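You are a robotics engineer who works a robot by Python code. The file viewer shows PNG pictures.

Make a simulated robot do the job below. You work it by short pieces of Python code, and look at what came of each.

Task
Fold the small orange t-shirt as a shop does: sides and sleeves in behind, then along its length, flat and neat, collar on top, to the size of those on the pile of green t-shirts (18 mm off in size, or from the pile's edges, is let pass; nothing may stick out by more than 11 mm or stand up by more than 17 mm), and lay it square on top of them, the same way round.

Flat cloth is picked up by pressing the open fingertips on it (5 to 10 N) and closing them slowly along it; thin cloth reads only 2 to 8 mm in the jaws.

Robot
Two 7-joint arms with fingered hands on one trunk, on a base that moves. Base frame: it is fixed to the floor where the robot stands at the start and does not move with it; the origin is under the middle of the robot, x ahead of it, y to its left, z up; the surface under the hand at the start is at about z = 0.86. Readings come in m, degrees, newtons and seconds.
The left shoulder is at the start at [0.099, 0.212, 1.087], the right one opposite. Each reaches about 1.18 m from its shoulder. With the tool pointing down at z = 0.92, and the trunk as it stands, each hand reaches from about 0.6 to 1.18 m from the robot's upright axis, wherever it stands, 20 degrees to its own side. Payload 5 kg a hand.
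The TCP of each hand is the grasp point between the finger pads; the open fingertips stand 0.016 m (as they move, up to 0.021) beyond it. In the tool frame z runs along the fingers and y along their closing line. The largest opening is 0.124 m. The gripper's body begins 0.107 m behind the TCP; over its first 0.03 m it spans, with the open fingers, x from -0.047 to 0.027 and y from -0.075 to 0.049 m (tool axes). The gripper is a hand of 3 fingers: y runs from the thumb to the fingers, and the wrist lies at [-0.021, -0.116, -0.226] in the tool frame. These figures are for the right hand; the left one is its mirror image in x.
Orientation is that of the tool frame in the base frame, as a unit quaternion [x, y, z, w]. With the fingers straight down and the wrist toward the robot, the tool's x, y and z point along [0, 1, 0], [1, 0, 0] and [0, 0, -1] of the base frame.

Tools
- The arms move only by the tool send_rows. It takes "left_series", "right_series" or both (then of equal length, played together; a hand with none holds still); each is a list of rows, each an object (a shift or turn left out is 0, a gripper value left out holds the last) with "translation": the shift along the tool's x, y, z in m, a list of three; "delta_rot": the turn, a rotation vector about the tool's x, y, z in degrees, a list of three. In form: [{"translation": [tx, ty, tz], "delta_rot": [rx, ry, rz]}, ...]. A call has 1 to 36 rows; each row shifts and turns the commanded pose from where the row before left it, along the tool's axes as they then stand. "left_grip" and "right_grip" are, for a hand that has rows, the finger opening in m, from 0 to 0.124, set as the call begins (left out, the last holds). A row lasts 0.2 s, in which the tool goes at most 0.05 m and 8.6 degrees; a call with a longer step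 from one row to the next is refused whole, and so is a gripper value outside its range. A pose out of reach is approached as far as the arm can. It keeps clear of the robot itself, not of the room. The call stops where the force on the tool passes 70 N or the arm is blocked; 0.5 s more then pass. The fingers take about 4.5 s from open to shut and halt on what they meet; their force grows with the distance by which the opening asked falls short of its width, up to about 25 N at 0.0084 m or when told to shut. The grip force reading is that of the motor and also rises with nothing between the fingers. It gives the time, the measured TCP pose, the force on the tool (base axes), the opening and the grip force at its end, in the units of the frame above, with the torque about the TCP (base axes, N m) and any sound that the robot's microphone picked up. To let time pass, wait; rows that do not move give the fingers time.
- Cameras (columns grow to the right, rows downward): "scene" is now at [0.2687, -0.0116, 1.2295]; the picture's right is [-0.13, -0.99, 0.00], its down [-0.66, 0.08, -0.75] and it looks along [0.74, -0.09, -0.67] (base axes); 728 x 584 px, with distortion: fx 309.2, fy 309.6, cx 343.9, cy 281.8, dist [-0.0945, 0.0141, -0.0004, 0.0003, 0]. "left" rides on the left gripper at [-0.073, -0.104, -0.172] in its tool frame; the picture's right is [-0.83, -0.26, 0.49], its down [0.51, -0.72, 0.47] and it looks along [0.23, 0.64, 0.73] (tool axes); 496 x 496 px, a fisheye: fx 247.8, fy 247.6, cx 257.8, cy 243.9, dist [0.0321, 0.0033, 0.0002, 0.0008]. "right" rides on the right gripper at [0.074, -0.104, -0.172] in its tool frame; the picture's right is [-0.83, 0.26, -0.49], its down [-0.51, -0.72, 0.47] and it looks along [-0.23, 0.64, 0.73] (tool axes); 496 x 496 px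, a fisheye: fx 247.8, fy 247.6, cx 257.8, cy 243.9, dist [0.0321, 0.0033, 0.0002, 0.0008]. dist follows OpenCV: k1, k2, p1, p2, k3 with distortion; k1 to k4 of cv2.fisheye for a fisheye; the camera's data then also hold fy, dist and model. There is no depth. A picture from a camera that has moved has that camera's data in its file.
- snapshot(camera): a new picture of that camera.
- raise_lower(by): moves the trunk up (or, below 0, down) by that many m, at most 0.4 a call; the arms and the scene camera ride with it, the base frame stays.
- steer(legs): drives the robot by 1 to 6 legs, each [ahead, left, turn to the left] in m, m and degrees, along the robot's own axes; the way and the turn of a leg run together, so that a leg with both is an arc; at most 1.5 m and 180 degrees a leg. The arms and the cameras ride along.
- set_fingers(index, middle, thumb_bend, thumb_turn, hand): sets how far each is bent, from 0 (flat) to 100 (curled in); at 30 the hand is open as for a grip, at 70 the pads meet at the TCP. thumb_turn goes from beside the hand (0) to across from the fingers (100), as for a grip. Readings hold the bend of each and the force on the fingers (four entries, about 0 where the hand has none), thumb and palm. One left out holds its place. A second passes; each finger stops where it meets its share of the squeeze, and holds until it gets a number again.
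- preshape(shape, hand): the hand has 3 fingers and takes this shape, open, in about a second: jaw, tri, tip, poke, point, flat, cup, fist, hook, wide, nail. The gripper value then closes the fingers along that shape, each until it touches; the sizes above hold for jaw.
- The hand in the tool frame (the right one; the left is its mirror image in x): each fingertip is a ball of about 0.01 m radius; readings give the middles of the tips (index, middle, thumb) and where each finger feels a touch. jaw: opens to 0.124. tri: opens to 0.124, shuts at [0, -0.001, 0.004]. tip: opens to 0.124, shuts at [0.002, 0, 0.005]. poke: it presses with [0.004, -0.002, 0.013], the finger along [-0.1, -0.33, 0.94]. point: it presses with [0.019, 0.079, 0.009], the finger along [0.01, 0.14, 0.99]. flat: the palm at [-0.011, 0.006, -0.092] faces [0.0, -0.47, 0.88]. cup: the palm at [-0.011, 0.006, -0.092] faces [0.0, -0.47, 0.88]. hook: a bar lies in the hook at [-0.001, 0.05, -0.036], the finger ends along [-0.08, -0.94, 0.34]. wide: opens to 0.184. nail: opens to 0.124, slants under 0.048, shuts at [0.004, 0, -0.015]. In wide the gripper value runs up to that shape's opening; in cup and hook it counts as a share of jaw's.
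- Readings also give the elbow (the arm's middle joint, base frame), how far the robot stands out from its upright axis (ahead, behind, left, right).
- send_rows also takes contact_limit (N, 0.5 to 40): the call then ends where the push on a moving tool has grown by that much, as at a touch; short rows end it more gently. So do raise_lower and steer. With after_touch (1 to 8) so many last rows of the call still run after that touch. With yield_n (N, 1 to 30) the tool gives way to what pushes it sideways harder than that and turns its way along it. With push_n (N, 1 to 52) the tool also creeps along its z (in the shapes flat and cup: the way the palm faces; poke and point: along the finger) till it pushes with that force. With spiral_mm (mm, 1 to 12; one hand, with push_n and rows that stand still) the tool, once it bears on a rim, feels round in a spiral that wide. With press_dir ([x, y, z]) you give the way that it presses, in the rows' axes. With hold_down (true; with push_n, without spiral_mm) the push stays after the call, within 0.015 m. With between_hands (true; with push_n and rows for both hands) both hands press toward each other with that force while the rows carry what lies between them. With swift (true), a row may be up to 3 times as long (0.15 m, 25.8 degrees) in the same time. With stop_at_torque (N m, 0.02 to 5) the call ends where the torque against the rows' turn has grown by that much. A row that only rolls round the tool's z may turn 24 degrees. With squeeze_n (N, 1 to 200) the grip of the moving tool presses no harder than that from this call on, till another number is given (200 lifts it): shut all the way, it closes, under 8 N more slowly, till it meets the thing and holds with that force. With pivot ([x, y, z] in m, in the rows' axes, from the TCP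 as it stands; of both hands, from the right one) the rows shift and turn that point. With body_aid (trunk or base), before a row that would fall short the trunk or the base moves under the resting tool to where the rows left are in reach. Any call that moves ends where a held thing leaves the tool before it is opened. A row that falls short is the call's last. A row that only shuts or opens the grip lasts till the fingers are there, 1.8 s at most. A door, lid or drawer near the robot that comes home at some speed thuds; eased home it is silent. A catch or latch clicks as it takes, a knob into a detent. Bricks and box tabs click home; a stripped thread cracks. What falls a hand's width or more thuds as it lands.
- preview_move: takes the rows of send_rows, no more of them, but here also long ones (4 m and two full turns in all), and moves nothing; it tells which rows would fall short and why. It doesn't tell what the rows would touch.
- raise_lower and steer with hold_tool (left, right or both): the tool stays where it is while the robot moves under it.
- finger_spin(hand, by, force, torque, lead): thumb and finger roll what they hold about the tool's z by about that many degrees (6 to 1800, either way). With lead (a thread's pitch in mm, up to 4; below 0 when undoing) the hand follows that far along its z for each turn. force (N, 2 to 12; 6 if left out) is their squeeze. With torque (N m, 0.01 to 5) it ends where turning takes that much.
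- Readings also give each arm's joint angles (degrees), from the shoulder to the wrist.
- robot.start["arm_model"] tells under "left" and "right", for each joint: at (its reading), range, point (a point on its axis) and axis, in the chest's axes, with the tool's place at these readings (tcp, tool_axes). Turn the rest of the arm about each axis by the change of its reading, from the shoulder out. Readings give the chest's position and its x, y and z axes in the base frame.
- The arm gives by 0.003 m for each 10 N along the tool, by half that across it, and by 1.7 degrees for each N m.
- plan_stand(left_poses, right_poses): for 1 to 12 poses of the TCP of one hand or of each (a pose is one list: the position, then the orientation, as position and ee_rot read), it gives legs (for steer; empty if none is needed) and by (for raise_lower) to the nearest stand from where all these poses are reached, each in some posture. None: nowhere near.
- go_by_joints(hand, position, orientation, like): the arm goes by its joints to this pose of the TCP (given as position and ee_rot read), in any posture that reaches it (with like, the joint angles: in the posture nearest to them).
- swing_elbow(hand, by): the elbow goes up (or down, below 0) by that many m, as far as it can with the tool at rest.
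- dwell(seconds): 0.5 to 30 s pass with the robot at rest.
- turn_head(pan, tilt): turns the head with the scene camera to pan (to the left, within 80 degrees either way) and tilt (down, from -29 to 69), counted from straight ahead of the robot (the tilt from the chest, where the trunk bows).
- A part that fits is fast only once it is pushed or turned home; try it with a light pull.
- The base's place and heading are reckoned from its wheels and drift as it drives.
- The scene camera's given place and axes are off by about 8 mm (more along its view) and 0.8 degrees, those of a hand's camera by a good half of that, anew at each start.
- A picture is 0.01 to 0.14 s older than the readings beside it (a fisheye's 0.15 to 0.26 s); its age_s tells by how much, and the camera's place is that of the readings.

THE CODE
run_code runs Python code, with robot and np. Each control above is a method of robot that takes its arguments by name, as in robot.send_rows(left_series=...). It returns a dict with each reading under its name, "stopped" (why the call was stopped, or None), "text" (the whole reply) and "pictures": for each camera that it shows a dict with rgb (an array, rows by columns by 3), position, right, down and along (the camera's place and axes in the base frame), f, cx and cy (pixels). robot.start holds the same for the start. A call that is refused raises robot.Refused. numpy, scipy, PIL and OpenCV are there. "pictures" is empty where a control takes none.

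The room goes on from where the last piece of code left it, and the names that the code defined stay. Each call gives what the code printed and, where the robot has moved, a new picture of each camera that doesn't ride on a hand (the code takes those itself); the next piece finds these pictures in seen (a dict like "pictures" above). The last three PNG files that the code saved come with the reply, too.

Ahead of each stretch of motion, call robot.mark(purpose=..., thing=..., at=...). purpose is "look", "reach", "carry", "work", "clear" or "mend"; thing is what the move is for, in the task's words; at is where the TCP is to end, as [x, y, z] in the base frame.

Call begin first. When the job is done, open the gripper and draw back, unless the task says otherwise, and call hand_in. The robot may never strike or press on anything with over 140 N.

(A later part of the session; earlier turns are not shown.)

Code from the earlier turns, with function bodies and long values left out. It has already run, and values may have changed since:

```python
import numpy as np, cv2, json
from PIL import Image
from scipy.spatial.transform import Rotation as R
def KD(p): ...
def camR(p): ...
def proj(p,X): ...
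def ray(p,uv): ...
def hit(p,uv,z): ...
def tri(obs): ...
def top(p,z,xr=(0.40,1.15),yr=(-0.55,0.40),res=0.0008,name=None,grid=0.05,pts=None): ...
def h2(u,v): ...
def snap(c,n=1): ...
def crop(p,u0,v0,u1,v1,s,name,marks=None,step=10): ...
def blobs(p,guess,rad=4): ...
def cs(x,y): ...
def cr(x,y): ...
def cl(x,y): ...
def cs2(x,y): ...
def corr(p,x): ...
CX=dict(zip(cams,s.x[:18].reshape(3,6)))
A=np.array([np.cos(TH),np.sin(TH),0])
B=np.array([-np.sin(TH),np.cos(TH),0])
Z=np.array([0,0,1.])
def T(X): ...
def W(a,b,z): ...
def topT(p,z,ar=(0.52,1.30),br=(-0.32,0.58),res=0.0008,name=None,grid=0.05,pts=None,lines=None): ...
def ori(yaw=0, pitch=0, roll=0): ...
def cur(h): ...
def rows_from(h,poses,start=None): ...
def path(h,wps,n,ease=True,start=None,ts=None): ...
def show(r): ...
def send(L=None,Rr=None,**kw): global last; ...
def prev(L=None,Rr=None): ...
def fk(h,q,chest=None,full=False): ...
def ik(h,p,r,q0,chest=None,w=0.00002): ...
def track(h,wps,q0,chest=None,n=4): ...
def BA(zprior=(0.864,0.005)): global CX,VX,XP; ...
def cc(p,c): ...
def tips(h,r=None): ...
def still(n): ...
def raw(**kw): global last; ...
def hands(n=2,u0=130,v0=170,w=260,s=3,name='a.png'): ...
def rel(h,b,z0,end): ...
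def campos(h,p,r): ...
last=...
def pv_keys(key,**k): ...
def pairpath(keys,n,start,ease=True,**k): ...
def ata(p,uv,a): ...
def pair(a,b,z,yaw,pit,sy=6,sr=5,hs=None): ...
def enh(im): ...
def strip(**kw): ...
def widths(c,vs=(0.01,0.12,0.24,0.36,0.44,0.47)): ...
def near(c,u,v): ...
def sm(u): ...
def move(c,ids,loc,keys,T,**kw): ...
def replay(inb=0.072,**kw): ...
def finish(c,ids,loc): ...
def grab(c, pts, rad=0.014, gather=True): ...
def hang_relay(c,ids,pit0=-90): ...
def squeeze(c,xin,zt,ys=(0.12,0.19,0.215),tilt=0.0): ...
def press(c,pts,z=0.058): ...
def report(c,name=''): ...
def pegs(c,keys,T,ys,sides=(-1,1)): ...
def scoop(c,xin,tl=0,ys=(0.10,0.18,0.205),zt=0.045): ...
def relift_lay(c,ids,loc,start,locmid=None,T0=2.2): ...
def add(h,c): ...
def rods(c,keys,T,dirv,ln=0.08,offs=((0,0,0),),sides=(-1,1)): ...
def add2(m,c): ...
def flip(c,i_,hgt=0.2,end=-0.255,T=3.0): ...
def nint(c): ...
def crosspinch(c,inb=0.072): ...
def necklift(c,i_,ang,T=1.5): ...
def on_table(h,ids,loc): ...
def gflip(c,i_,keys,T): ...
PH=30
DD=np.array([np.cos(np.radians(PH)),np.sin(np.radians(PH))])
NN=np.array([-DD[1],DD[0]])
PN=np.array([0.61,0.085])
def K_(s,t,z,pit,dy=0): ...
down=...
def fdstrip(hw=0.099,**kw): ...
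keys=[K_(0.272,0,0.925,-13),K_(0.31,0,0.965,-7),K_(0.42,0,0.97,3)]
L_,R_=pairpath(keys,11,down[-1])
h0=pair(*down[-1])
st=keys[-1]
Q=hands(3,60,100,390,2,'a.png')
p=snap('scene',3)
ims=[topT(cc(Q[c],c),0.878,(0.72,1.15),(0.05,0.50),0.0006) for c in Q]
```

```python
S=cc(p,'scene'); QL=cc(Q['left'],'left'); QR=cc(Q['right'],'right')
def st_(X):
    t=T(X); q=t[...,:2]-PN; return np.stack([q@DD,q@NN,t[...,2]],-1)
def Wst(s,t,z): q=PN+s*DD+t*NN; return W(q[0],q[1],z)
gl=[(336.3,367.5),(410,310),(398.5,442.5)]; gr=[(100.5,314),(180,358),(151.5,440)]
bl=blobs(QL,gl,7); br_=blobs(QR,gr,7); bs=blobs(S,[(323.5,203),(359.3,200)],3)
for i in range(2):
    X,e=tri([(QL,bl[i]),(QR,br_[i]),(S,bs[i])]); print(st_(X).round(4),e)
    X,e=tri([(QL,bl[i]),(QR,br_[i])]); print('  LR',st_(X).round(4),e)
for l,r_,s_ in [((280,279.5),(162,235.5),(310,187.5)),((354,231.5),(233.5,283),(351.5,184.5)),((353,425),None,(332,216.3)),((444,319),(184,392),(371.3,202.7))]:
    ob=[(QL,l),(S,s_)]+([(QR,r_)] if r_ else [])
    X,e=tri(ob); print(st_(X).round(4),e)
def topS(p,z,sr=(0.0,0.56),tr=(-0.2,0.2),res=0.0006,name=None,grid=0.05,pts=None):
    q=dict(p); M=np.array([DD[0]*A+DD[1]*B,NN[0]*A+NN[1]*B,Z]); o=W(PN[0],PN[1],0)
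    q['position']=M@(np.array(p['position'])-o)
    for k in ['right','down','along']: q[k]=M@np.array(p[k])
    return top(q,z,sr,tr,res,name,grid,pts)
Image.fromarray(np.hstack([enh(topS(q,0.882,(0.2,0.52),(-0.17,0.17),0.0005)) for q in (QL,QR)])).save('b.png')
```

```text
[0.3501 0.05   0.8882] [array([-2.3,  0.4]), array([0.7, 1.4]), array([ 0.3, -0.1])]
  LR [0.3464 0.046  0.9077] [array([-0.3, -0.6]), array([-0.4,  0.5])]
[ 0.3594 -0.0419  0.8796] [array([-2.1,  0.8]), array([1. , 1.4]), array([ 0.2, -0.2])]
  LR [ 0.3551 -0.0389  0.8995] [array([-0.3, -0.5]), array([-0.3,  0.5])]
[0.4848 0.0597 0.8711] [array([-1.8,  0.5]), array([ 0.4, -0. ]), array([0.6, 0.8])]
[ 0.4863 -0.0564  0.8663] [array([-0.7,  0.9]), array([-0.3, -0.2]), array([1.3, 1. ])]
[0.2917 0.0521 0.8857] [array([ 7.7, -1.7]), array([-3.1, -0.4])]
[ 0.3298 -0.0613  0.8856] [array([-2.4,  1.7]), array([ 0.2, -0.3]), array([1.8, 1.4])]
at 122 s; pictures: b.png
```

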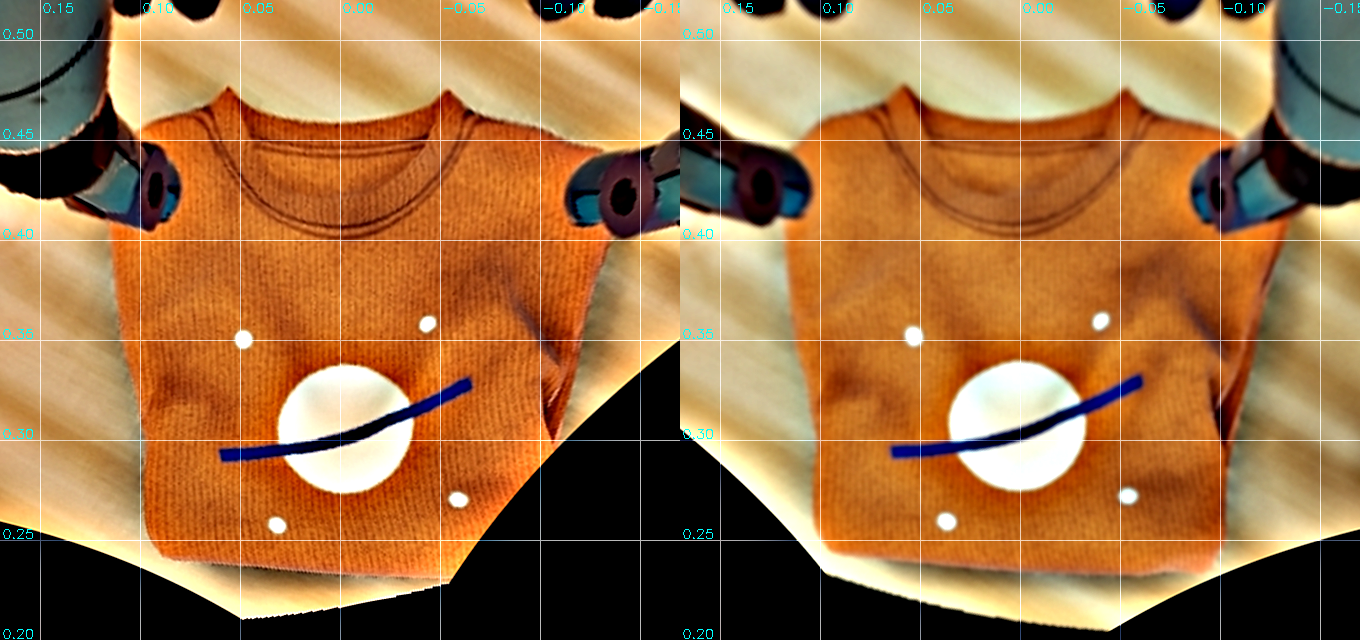

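```python
print(CX)
print(last['text'])
for h in ('left','right'):
    P_,R__=cur(h); print(h, R__.inv().apply(np.array(tips(h))-P_).round(4))
```

```text
{'scene': array([ 0.00353909,  0.00411768,  0.00089687, -0.01262383, -0.00189437,
       -0.00030228]), 'left': array([ 0.00132856,  0.00558377,  0.01126609,  0.0059193 ,  0.00027958,
       -0.003776  ]), 'right': array([ 0.00275345, -0.00374062, -0.00454873, -0.00120256, -0.00241188,
       -0.00239689])}
time: 122.4
left_position: [1.0041, -0.027, 0.9738]
left_ee_rot: [0.697, 0.715, -0.009, 0.046]
left_contact_force: [-0.1, -0.2, 0.0]
left_wrist_torque: [0.03, -0.03, 0.04]
left_finger_gap: 0.0438
left_grip_force: 0.0
left_shape: jaw
left_bend: [55.0, 55.0, 56.0, 100.0]
left_finger forces: [0.0, 0.1, 0.1, 0.0, 0.1, 0.0]
left_fingertips: [[-0.0084, 0.0323, 0.0049], [0.0163, 0.0321, 0.0053], [-0.0004, -0.0342, 0.0047]]
left_joint angles: [136.4, 17.1, -94.9, 66.4, 69.4, -64.8, 58.4]
left_elbow: [0.56, 0.318, 1.1669]
right_position: [1.0219, -0.1629, 0.9664]
right_ee_rot: [0.613, 0.789, 0.046, -0.017]
right_contact_force: [0.1, 0.2, -0.5]
right_wrist_torque: [0.01, -0.03, -0.02]
right_finger_gap: 0.0458
right_grip_force: 0.0
right_shape: jaw
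right_bend: [55.0, 55.0, 56.0, 100.0]
right_finger forces: [0.0, 0.0, 0.0, 0.1, 0.0, 0.0]
right_fingertips: [[0.0086, 0.0331, 0.0044], [-0.0164, 0.0317, 0.0059], [0.0, -0.0348, 0.0029]]
right_joint angles: [119.1, 29.6, -62.4, 64.8, 66.0, -69.2, 18.4]
right_elbow: [0.5301, -0.42, 1.0497]
left joints allow a turn about the tool's z of: [90.0, -70.0]
right joints allow a turn about the tool's z of: [50.0, -60.0]
trunk travel left (down, up): [-0.275, 0.288]
robot x, y, heading: [-0.0033, -0.0008, -0.0]
stands out: [1.1, 0.3, 0.4, 0.52]
chest position: [0.0827, -0.0001, 1.0982]
chest axes: [[0.8075, 0.0, -0.5899], [0.0, 1.0, 0.0], [0.5899, 0.0, 0.8075]]
head pan, tilt: [-7.3, 41.8]
left [[-0.0084  0.0323  0.0049]
 [ 0.0163  0.0321  0.0053]
 [-0.0004 -0.0342  0.0047]]
right [[ 0.0086  0.0331  0.0044]
 [-0.0164  0.0317  0.0059]
 [ 0.     -0.0348  0.0029]]
at 122 s; pictures: none, as the robot has not moved
```

```python
def hp(h,s,t,z,pit=0,sy=6,sr=5,dy=0,pt=(0,0,0)):
    # pose with the tool point pt at (s,t,z); true z (right hand's told z is 4 mm lower)
    sg=1 if h=='left' else -1
    r_=ori(PH+dy,pit)*R.from_rotvec([0,0,np.radians(sg*sy)])*R.from_rotvec([0,np.radians(-sg*sr),0])
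    return (Wst(s,t,z-(0.004 if h=='right' else 0))-r_.apply(pt),r_)
TH=np.array([0,-0.0345,0.004])
def camgap(l,r_): return np.linalg.norm(campos('left',*l)-campos('right',*r_))
print(camgap(cur('left'),cur('right')))
tl=hp('left',0.470,0.061,0.897,8,10,7,pt=TH); tr_=hp('right',0.471,-0.058,0.897,8,10,7,pt=TH)
print(camgap(tl,tr_),st_(tl[0]),st_(tr_[0]))
el=hp('left',0.520,0.061,0.877,8,10,7,pt=TH); er=hp('right',0.521,-0.058,0.877,8,10,7,pt=TH)
r=robot.preview_move(left_series=rows_from('left',[tl,el]),right_series=rows_from('right',[tr_,er])); print(r['text'])
```

```text
0.04448210621618913
0.04188589998168234 [0.5031765  0.05548921 0.90567185] [ 0.5041765  -0.05248921  0.90167185]
right hand would fall short: row 2 (row 2: the arm is stretched; short by 0.007 m and 0.0 degrees; the last pose is in reach with the trunk moved by -0.05 m; with body_aid the robot looks for a place from which the rows are in reach)
left fingertips at the last pose, as now bent (base frame): [[1.17, -0.031, 0.886], [1.171, -0.007, 0.883], [1.105, -0.021, 0.877]]
right fingertips at the last pose, as now bent (base frame): [[1.182, -0.11, 0.882], [1.189, -0.134, 0.88], [1.122, -0.139, 0.874]]
at 122 s; pictures: scene
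```

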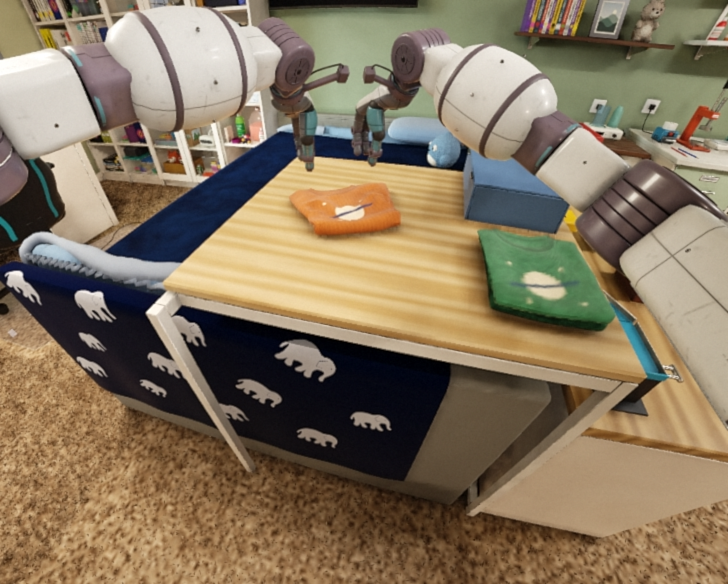

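```python
kw=dict(pit=16,sy=11,sr=7.5,pt=TH)
tl=hp('left',0.470,0.061,0.897,**kw); tr_=hp('right',0.471,-0.058,0.897,**kw)
el=hp('left',0.520,0.061,0.877,**kw); er=hp('right',0.521,-0.058,0.877,**kw)
pl=hp('left',0.51,0.066,0.880,1,8,5); pr=hp('right',0.51,-0.064,0.880,1,8,5)
print(camgap(tl,tr_),camgap(pl,pr))
r=robot.preview_move(left_series=rows_from('left',[tl,el,pl]),right_series=rows_from('right',[tr_,er,pr])); print(r['text'])
if 'fall short' not in r['text']:
    robot.mark(purpose='mend',thing='orange t-shirt: reach the neck points',at=[float(x) for x in (tl[0]+tr_[0])/2])
    r=send(path('left',[tl],8),path('right',[tr_],8))
    Q=hands(3,150,130,260,3,'a.png'); QL=cc(Q['left'],'left'); QR=cc(Q['right'],'right')
    p=snap('scene',3); S=cc(p,'scene'); crop(p,270,130,420,240,8,'s.png');
    Image.fromarray(np.hstack([topS(q,0.869,(0.36,0.56),(-0.14,0.14),0.0004) for q in (QL,QR)])).save('b.png')
    for h in Q: print(h,st_(tips(h)).round(4))
```

```text
0.04772706709732374 0.04379790890380842
every row is in reach
left fingertips at the last pose, as now bent (base frame): [[1.126, -0.025, 0.876], [1.126, -0.001, 0.874], [1.06, -0.017, 0.875]]
right fingertips at the last pose, as now bent (base frame): [[1.141, -0.129, 0.873], [1.146, -0.153, 0.871], [1.079, -0.156, 0.873]]
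t 124.6 stopped None
left T [1.0167 0.3838 0.9101] z [ 0.28  0.01 -0.96] y [0.91 0.31 0.27] F [-0.1 -0.3  0. ] gap 0.0438 gf 0.1 ff [0.0, 0.0, 0.1, 0.0, 0.0, 0.0]
right T [1.0721 0.2908 0.9067] z [ 0.15  0.23 -0.96] y [0.72 0.64 0.27] F [ 0.1  0.3 -0.1] gap 0.0458 gf 0.0 ff [0.0, 0.1, 0.1, 0.0, 0.1, 0.0]
left [[0.5315 0.0406 0.9149]
 [0.5367 0.0646 0.9126]
 [0.4704 0.0608 0.8962]]
right [[ 0.5336 -0.0376  0.9119]
 [ 0.538  -0.062   0.9083]
 [ 0.4709 -0.059   0.8946]]
at 125 s; pictures: scene, a.png, s.png, b.png
```

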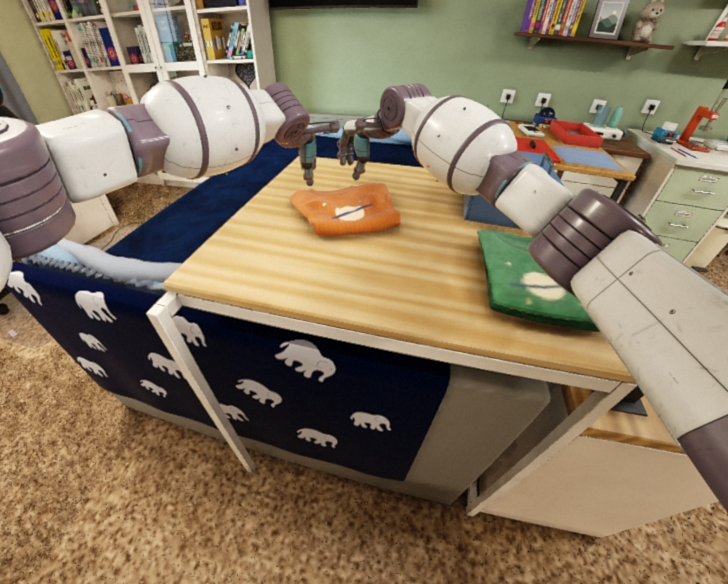

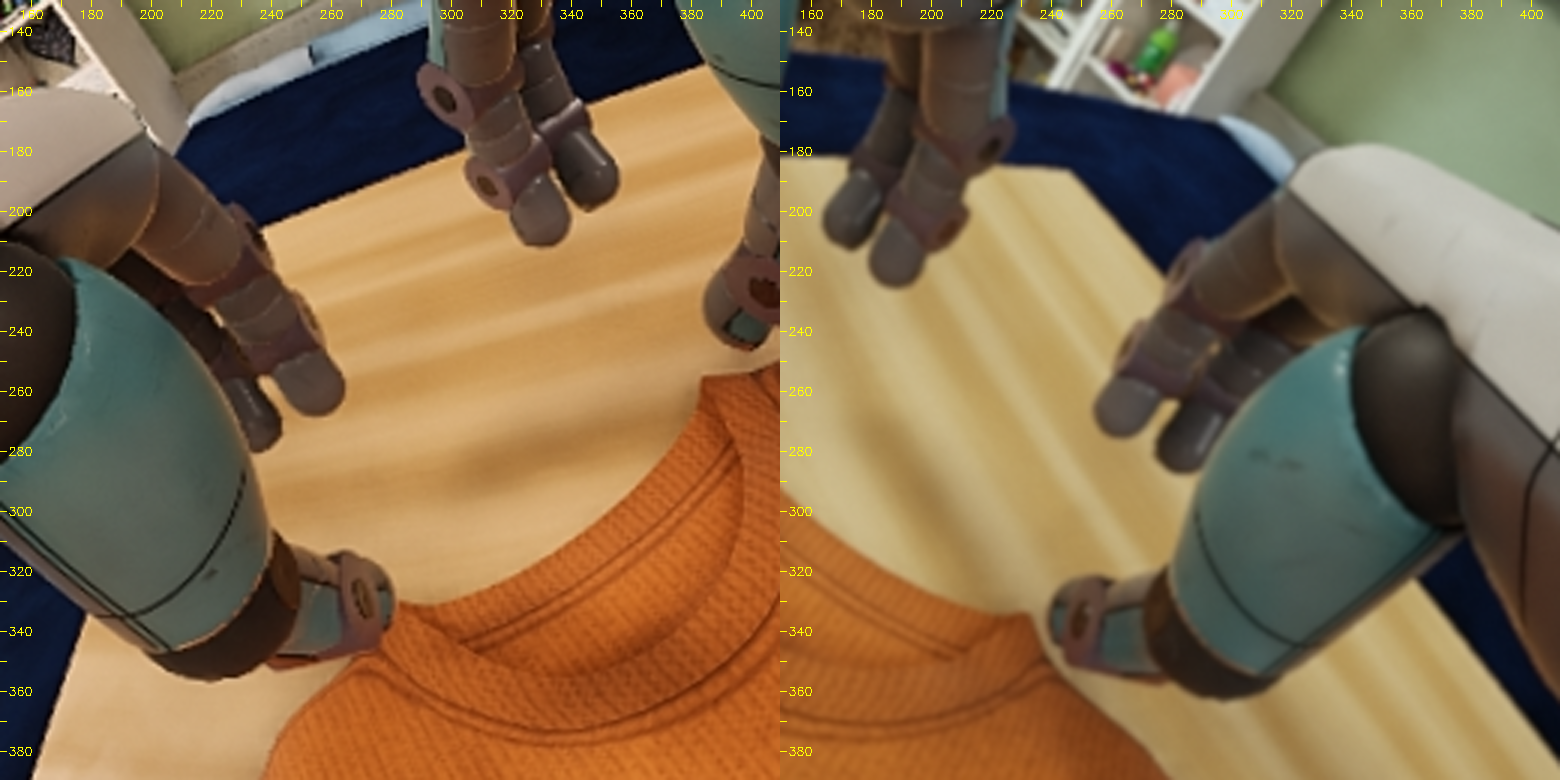

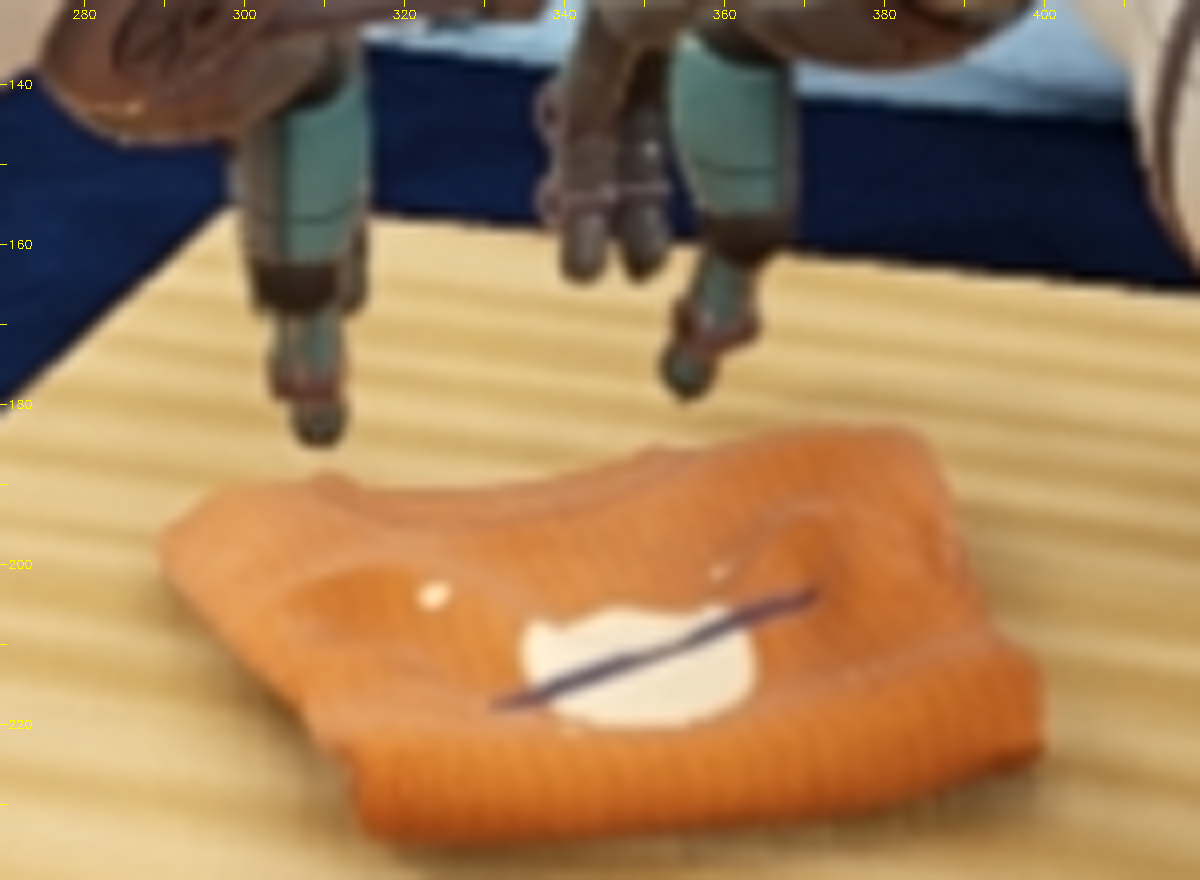

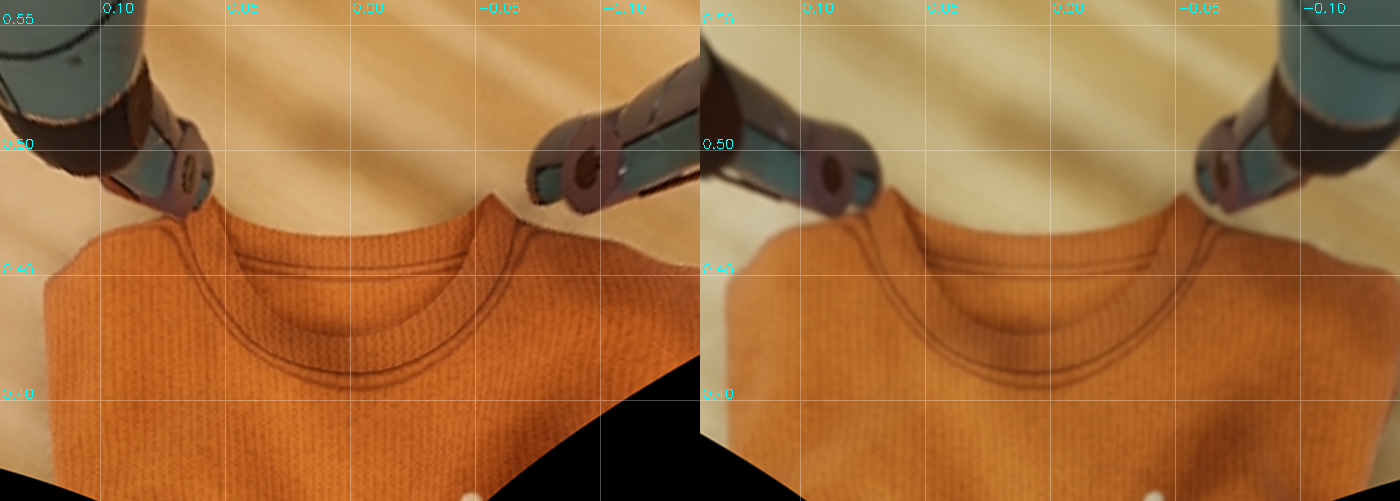

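```python
for h in Q:
    for nm,c_ in (('S',S),('L',QL),('R',QR)): print(h,nm,proj(c_,tips(h)).round(1).tolist())
hands(1,0,150,300,2,'a.png');
Image.fromarray(np.hstack([crop(Q['left'],340,190,460,310,6,None),crop(Q['right'],70,200,190,320,6,None)])).save('a.png')
```

```text
left S [[313.2, 165.6], [304.4, 166.6], [310.4, 181.3]]
left L [[253.6, 257.3], [231.8, 270.9], [267.4, 328.6]]
left R [[191.5, 218.7], [174.6, 205.2], [129.3, 249.9]]
right S [[340.3, 163.7], [348.2, 163.6], [353.8, 177.1]]
right L [[323.8, 209.9], [342.1, 197.4], [390.8, 239.6]]
right R [[257.7, 266.4], [277.7, 280.2], [246.1, 334.8]]
at 125 s; pictures: a.png
```

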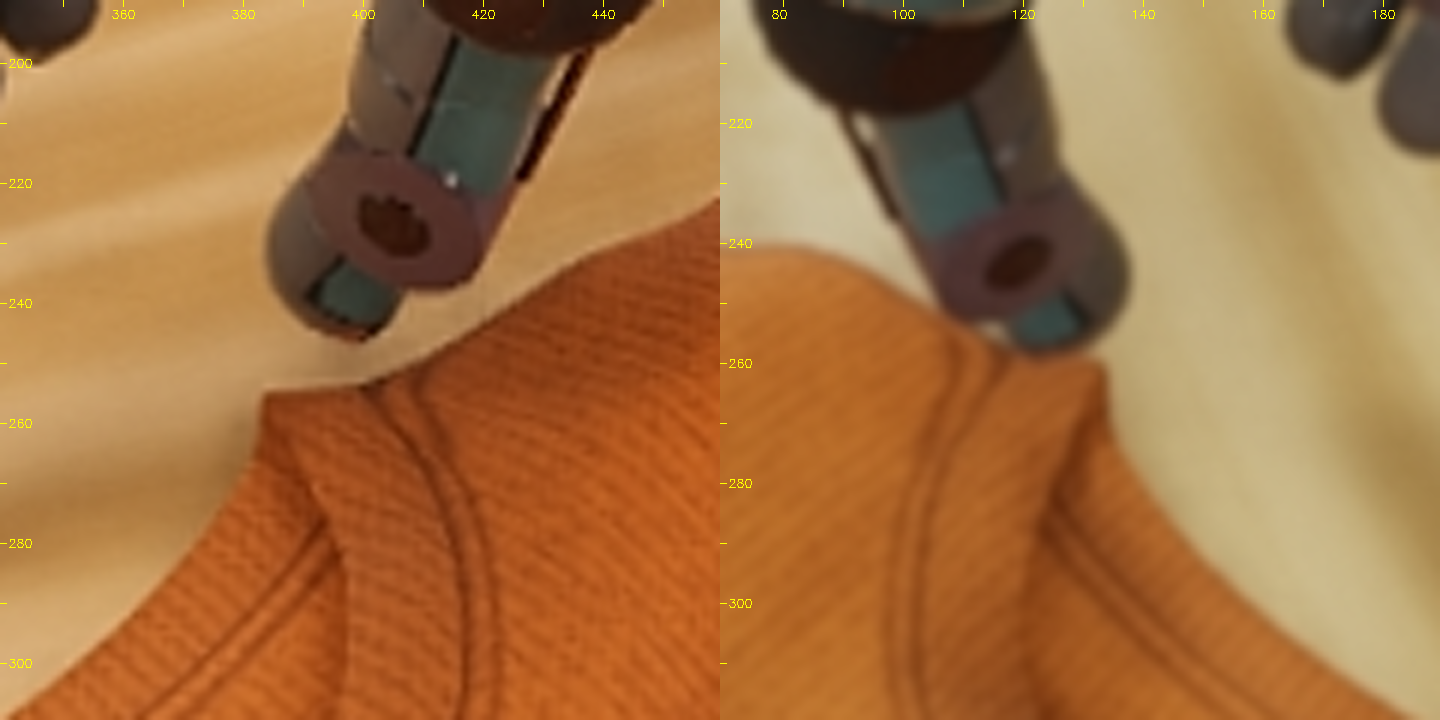

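```python
for nm,ob in dict(thL=[(270.5,327.5),(126.5,246.5),(309.4,182)],nkL=[(281.5,330),(133,260),(310.3,188.2)],thR=[(395.5,233.5),(249.5,335),(355.3,176.3)],nkR=[(383.7,255.3),(233,334.3),(351.5,185)]).items():
    X,e=tri(list(zip((QL,QR,S),ob))); print(nm,st_(X).round(4),e)
```

```text
thL [0.4712 0.0624 0.895 ] [array([-4.5,  2.2]), array([1.8, 2.9]), array([ 0.4, -0.3])]
nkL [0.4811 0.0593 0.8725] [array([-4.2,  1.5]), array([1.2, 2.4]), array([ 0.5, -0.2])]
thR [ 0.4694 -0.0624  0.8981] [array([-1.1,  1.5]), array([1.4, 1.5]), array([-0.1, -0.3])]
nkR [ 0.4835 -0.0557  0.8676] [array([-0.8,  1. ]), array([1.4, 1.5]), array([-0.3, -0.2])]
at 125 s; pictures: none, as the robot has not moved
```

```python
tl=hp('left',0.4675,0.059,0.881,**kw); tr_=hp('right',0.4715,-0.053,0.881,**kw)
el=hp('left',0.5275,0.059,0.877,**kw); er=hp('right',0.5315,-0.053,0.877,**kw)
r=robot.preview_move(left_series=rows_from('left',[tl,el]),right_series=rows_from('right',[tr_,er])); print(r['text'].split('\n')[0],camgap(tl,tr_))
if 'fall short' not in r['text']:
    robot.mark(purpose='mend',thing='orange t-shirt: draw the collar half out past the hem',at=[float(x) for x in (el[0]+er[0])/2])
    r=send(path('left',[tl],3),path('right',[tr_],3))
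    def slide(h,d,n,pre=0):
        r_=cur(h)[1]; u=np.arange(n+1)/n; u=0.5*u+0.5*(3*u**2-2*u**3)
        return still(pre)+[{'translation':[float(v) for v in r_.inv().apply(d*k)]} for k in np.diff(u)]
    DW=DD[0]*A+DD[1]*B; NW=NN[0]*A+NN[1]*B
    r=raw(left_series=slide('left',0.06*DW,10,5),right_series=slide('right',0.06*DW,10,5),push_n=3)
    Q=hands(3,110,130,340,2,'a.png'); QL=cc(Q['left'],'left'); QR=cc(Q['right'],'right')
    p=snap('scene',3); S=cc(p,'scene'); crop(p,270,130,420,240,8,'s.png');
    Image.fromarray(np.hstack([enh(topS(q,0.872,(0.33,0.60),(-0.16,0.16),0.00045)) for q in (QL,QR)])).save('b.png')
    for h in Q: print(h,st_(tips(h)).round(4))
```

```text
every row is in reach 0.04092361602856452
t 125.6 stopped None
left T [1.0163 0.3803 0.8945] z [ 0.28  0.01 -0.96] y [0.91 0.31 0.27] F [-0.3  0.1 -0.3] gap 0.0438 gf 0.0 ff [0.0, 0.0, 0.0, 0.1, 0.1, 0.1]
right T [1.0689 0.2961 0.89  ] z [ 0.15  0.24 -0.96] y [0.73 0.63 0.27] F [-0.1 -0.1 -0.4] gap 0.0458 gf 0.0 ff [0.1, 0.0, 0.0, 0.0, 0.0, 0.1]
t 129.2 stopped None
left T [1.0692 0.4096 0.8891] z [ 0.28  0.02 -0.96] y [0.91 0.31 0.27] F [-0.6  0.3  2. ] gap 0.0435 gf 0.1 ff [0.0, 0.0, 0.1, 0.0, 0.1, 0.1]
right T [1.1207 0.3269 0.8855] z [ 0.15  0.24 -0.96] y [0.73 0.63 0.27] F [-0.4 -0.1  0.4] gap 0.0464 gf 0.1 ff [0.0, 0.0, 0.0, 0.0, 0.0, 0.0]
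left [[0.5899 0.0366 0.8936]
 [0.5951 0.0606 0.8914]
 [0.5292 0.0574 0.8771]]
right [[ 0.5937 -0.0308  0.891 ]
 [ 0.5981 -0.0552  0.8872]
 [ 0.5328 -0.0522  0.8735]]
at 130 s; pictures: scene, a.png, s.png, b.png
```

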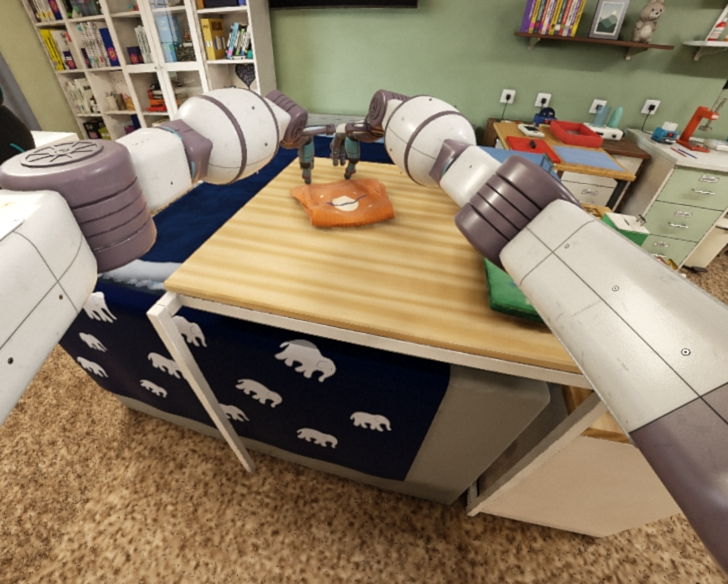

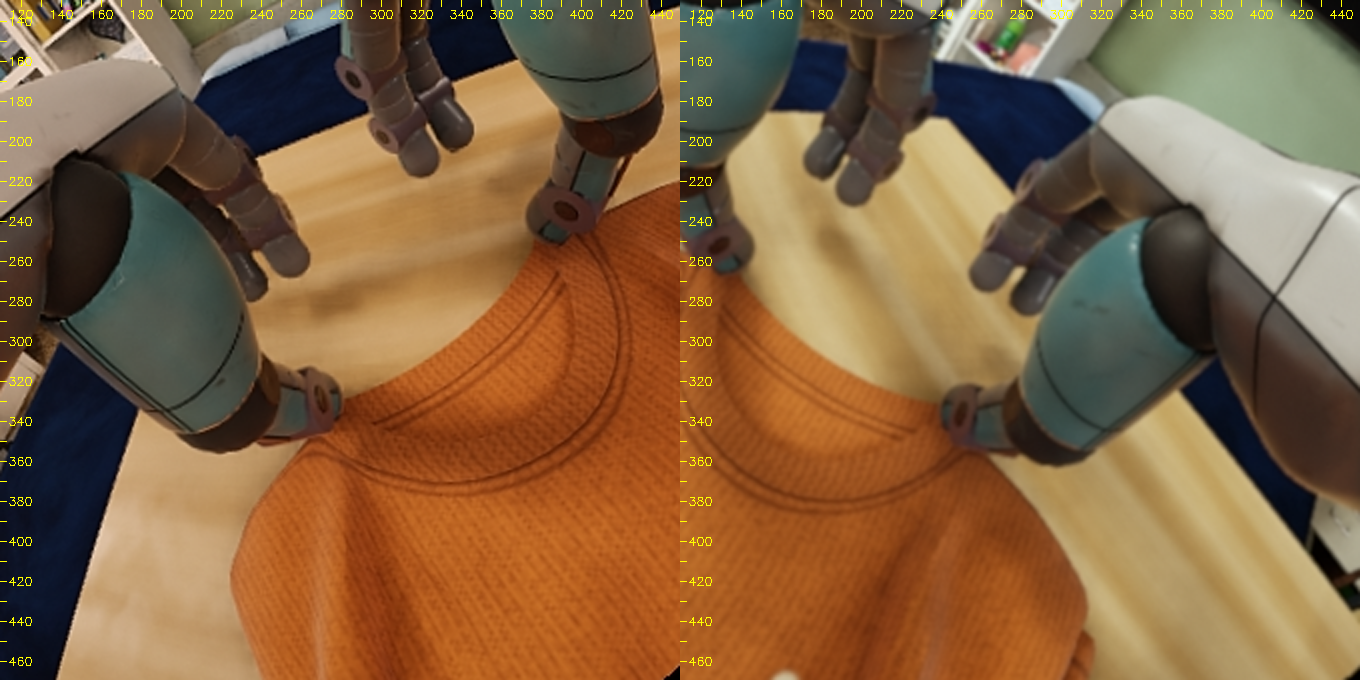

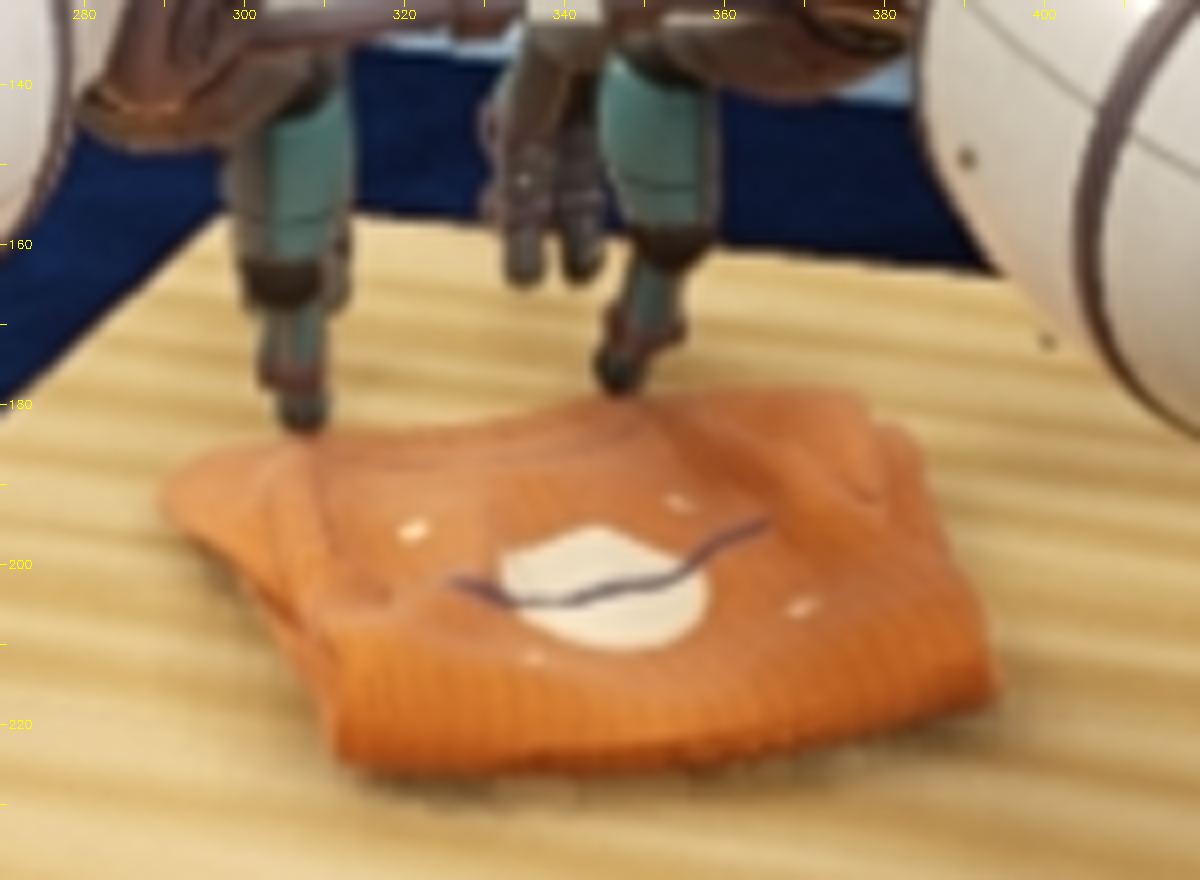

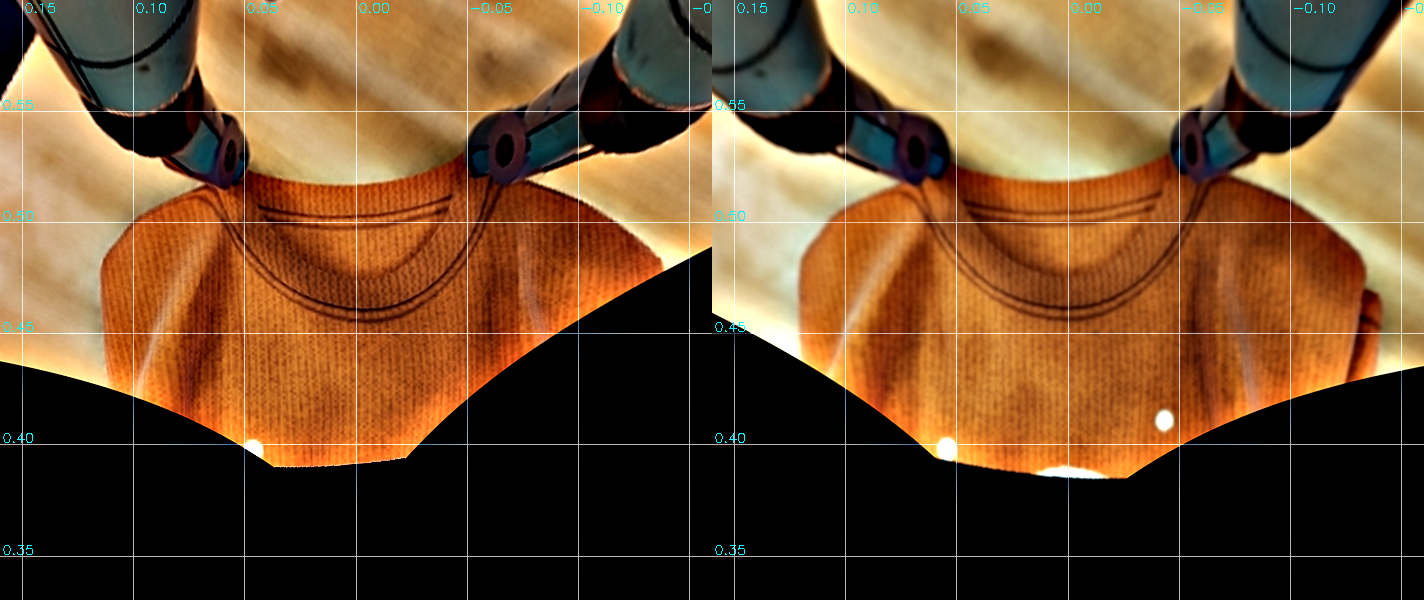

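```python
for ds,pit in [(0.03,16),(0.03,20),(0.035,24)]:
    k2=dict(kw,pit=pit)
    el=hp('left',0.529+ds,0.0575,0.877,**k2); er=hp('right',0.533+ds,-0.052,0.877,**k2)
    r=robot.preview_move(left_series=rows_from('left',[el]),right_series=rows_from('right',[er])); print(ds,pit,r['text'].split('\n')[0])
for s_,pit in [(0.52,0),(0.53,1),(0.54,1)]:
    pl=hp('left',s_,0.055,0.879,pit,11,5); pr=hp('right',s_,-0.052,0.879,pit,11,5)
    r=robot.preview_move(left_series=rows_from('left',[pl]),right_series=rows_from('right',[pr])); print(s_,pit,r['text'].split('\n')[0],camgap(pl,pr))
print(last['right_joint angles'],last['left_joint angles'],last['right_elbow'],last['chest position'])
print(st_(hit(S,[(313,225),(345,225),(392,217)],0.869)).round(3))
```

```text
0.03 16 left hand would fall short: row 1 (row 1: the arm is stretched; short by 0.003 m and 0.0 degrees; the last pose is in reach with the trunk moved by -0.05 m; with body_aid the robot looks for a place from which the rows are in reach)
0.03 20 right hand would fall short: row 1 (row 1: the arm is stretched; short by 0.014 m and 2.0 degrees; the last pose is in reach with the trunk moved by -0.05 m; with body_aid the robot looks for a place from which the rows are in reach)
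0.035 24 every row is in reach
0.52 0 every row is in reach 0.03260510076506391
0.53 1 right hand would fall short: row 1 (row 1: the arm is stretched; short by 0.009 m and 4.0 degrees; the last pose is in reach with the trunk moved by -0.05 m; with body_aid the robot looks for a place from which the rows are in reach) 0.03260550937077132
0.54 1 right hand would fall short: row 1 (row 1: the arm is stretched; short by 0.013 m and 8.0 degrees; the last pose is in reach with the trunk moved by -0.1 m; with body_aid the robot looks for a place from which the rows are in reach) 0.032605509370771286
[117.9, 10.3, -55.3, 25.8, 70.5, -44.9, -12.1] [126.1, 4.9, -93.2, 35.5, 64.9, -41.2, 40.9] [0.5732, -0.2679, 1.0398] [0.0821, -0.0001, 1.0997]
[[ 0.293  0.089  0.869]
 [ 0.274  0.02   0.869]
 [ 0.281 -0.096  0.869]]
at 130 s; pictures: scene
```

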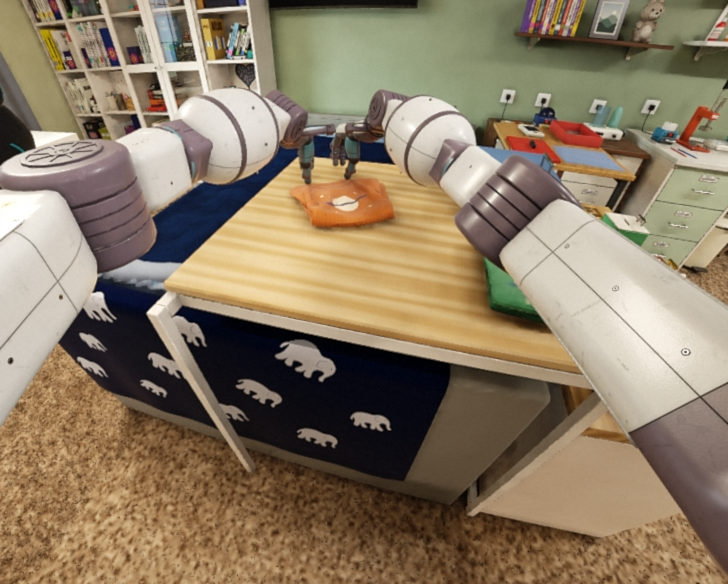

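```python
def thpath(h,ds,dpit,n):
    P0,R0_=cur(h); th=P0+R0_.apply(TH); out=[]
    for u in np.arange(1,n+1)/n:
        u=0.5*u+0.5*(3*u*u-2*u**3); r_=R.from_rotvec(-NW*np.radians(dpit*u))*R0_
        out.append((th+ds*u*DW-r_.apply(TH),r_))
    return out
L_=thpath('left',0.028,8,7); R_=thpath('right',0.028,8,7)
print(T(L_[-1][1].apply([0,0,1])))
r=prev(L_,R_)
if 'fall short' not in r['text']:
    r=raw(left_series=still(2)+rows_from('left',L_),right_series=still(2)+rows_from('right',R_),push_n=3)
    pl=hp('left',0.515,0.062,0.915,2,11,5); pr=hp('right',0.517,-0.058,0.915,2,11,5); print(camgap(pl,pr))
    up=lambda h,d:(cur(h)[0]+Z*d-DW*0.004,cur(h)[1])
    robot.mark(purpose='mend',thing='orange t-shirt: pinch the neck points',at=[float(x) for x in (pl[0]+pr[0])/2-Z*0.035])
    r=send(path('left',[up('left',0.018),pl],8),path('right',[up('right',0.018),pr],8),left_grip=0.04,right_grip=0.04)
    Q=hands(3,110,130,340,2,'a.png'); QL=cc(Q['left'],'left'); QR=cc(Q['right'],'right')
    p=snap('scene',3); S=cc(p,'scene'); crop(p,270,130,420,240,8,'s.png');
    pts=np.vstack([st_(tips(h)) for h in Q])
    Image.fromarray(np.hstack([enh(topS(q,0.870,(0.33,0.60),(-0.16,0.16),0.00045,pts=pts)) for q in (QL,QR)])).save('b.png')
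    print(pts.round(4))
```

```text
[ 0.38962927  0.08153544 -0.91735544]
every row is in reach
left fingertips at the last pose, as now bent (base frame): [[1.202, -0.032, 0.901], [1.204, -0.008, 0.9], [1.143, -0.019, 0.875]]
right fingertips at the last pose, as now bent (base frame): [[1.214, -0.097, 0.899], [1.223, -0.121, 0.897], [1.159, -0.127, 0.873]]
t 132.3 stopped None
left T [1.0916 0.4228 0.8929] z [ 0.39  0.08 -0.92] y [0.87 0.29 0.39] F [-0.2 -0.5  1.8] gap 0.0445 gf 0.2 ff [0.1, 0.0, 0.0, 0.0, 0.0, 0.1]
right T [1.1432 0.3406 0.8889] z [ 0.26  0.31 -0.91] y [0.68 0.61 0.4 ] F [-0.3  0.1  1.7] gap 0.047 gf 0.0 ff [0.1, 0.0, 0.1, 0.1, 0.0, 0.0]
0.045573738351001765
t 134.7 stopped None
left T [1.0257 0.3968 0.914 ] z [ 0.06 -0.06 -1.  ] y [0.95 0.32 0.04] F [ 0.3  0.1 -0.3] gap 0.0419 gf 0.0 ff [0.0, 0.0, 0.0, 0.0, 0.1, 0.1]
right T [1.0875 0.2928 0.91  ] z [-0.03  0.08 -1.  ] y [0.76 0.65 0.03] F [-0.   0.1 -0.4] gap 0.0406 gf 0.0 ff [0.0, 0.0, 0.1, 0.0, 0.0, 0.0]
[[ 0.544   0.0484  0.9111]
 [ 0.5482  0.0714  0.9086]
 [ 0.4861  0.0682  0.9098]
 [ 0.5454 -0.044   0.906 ]
 [ 0.5496 -0.0691  0.906 ]
 [ 0.4871 -0.0642  0.9059]]
at 135 s; pictures: scene, a.png, s.png, b.png
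```

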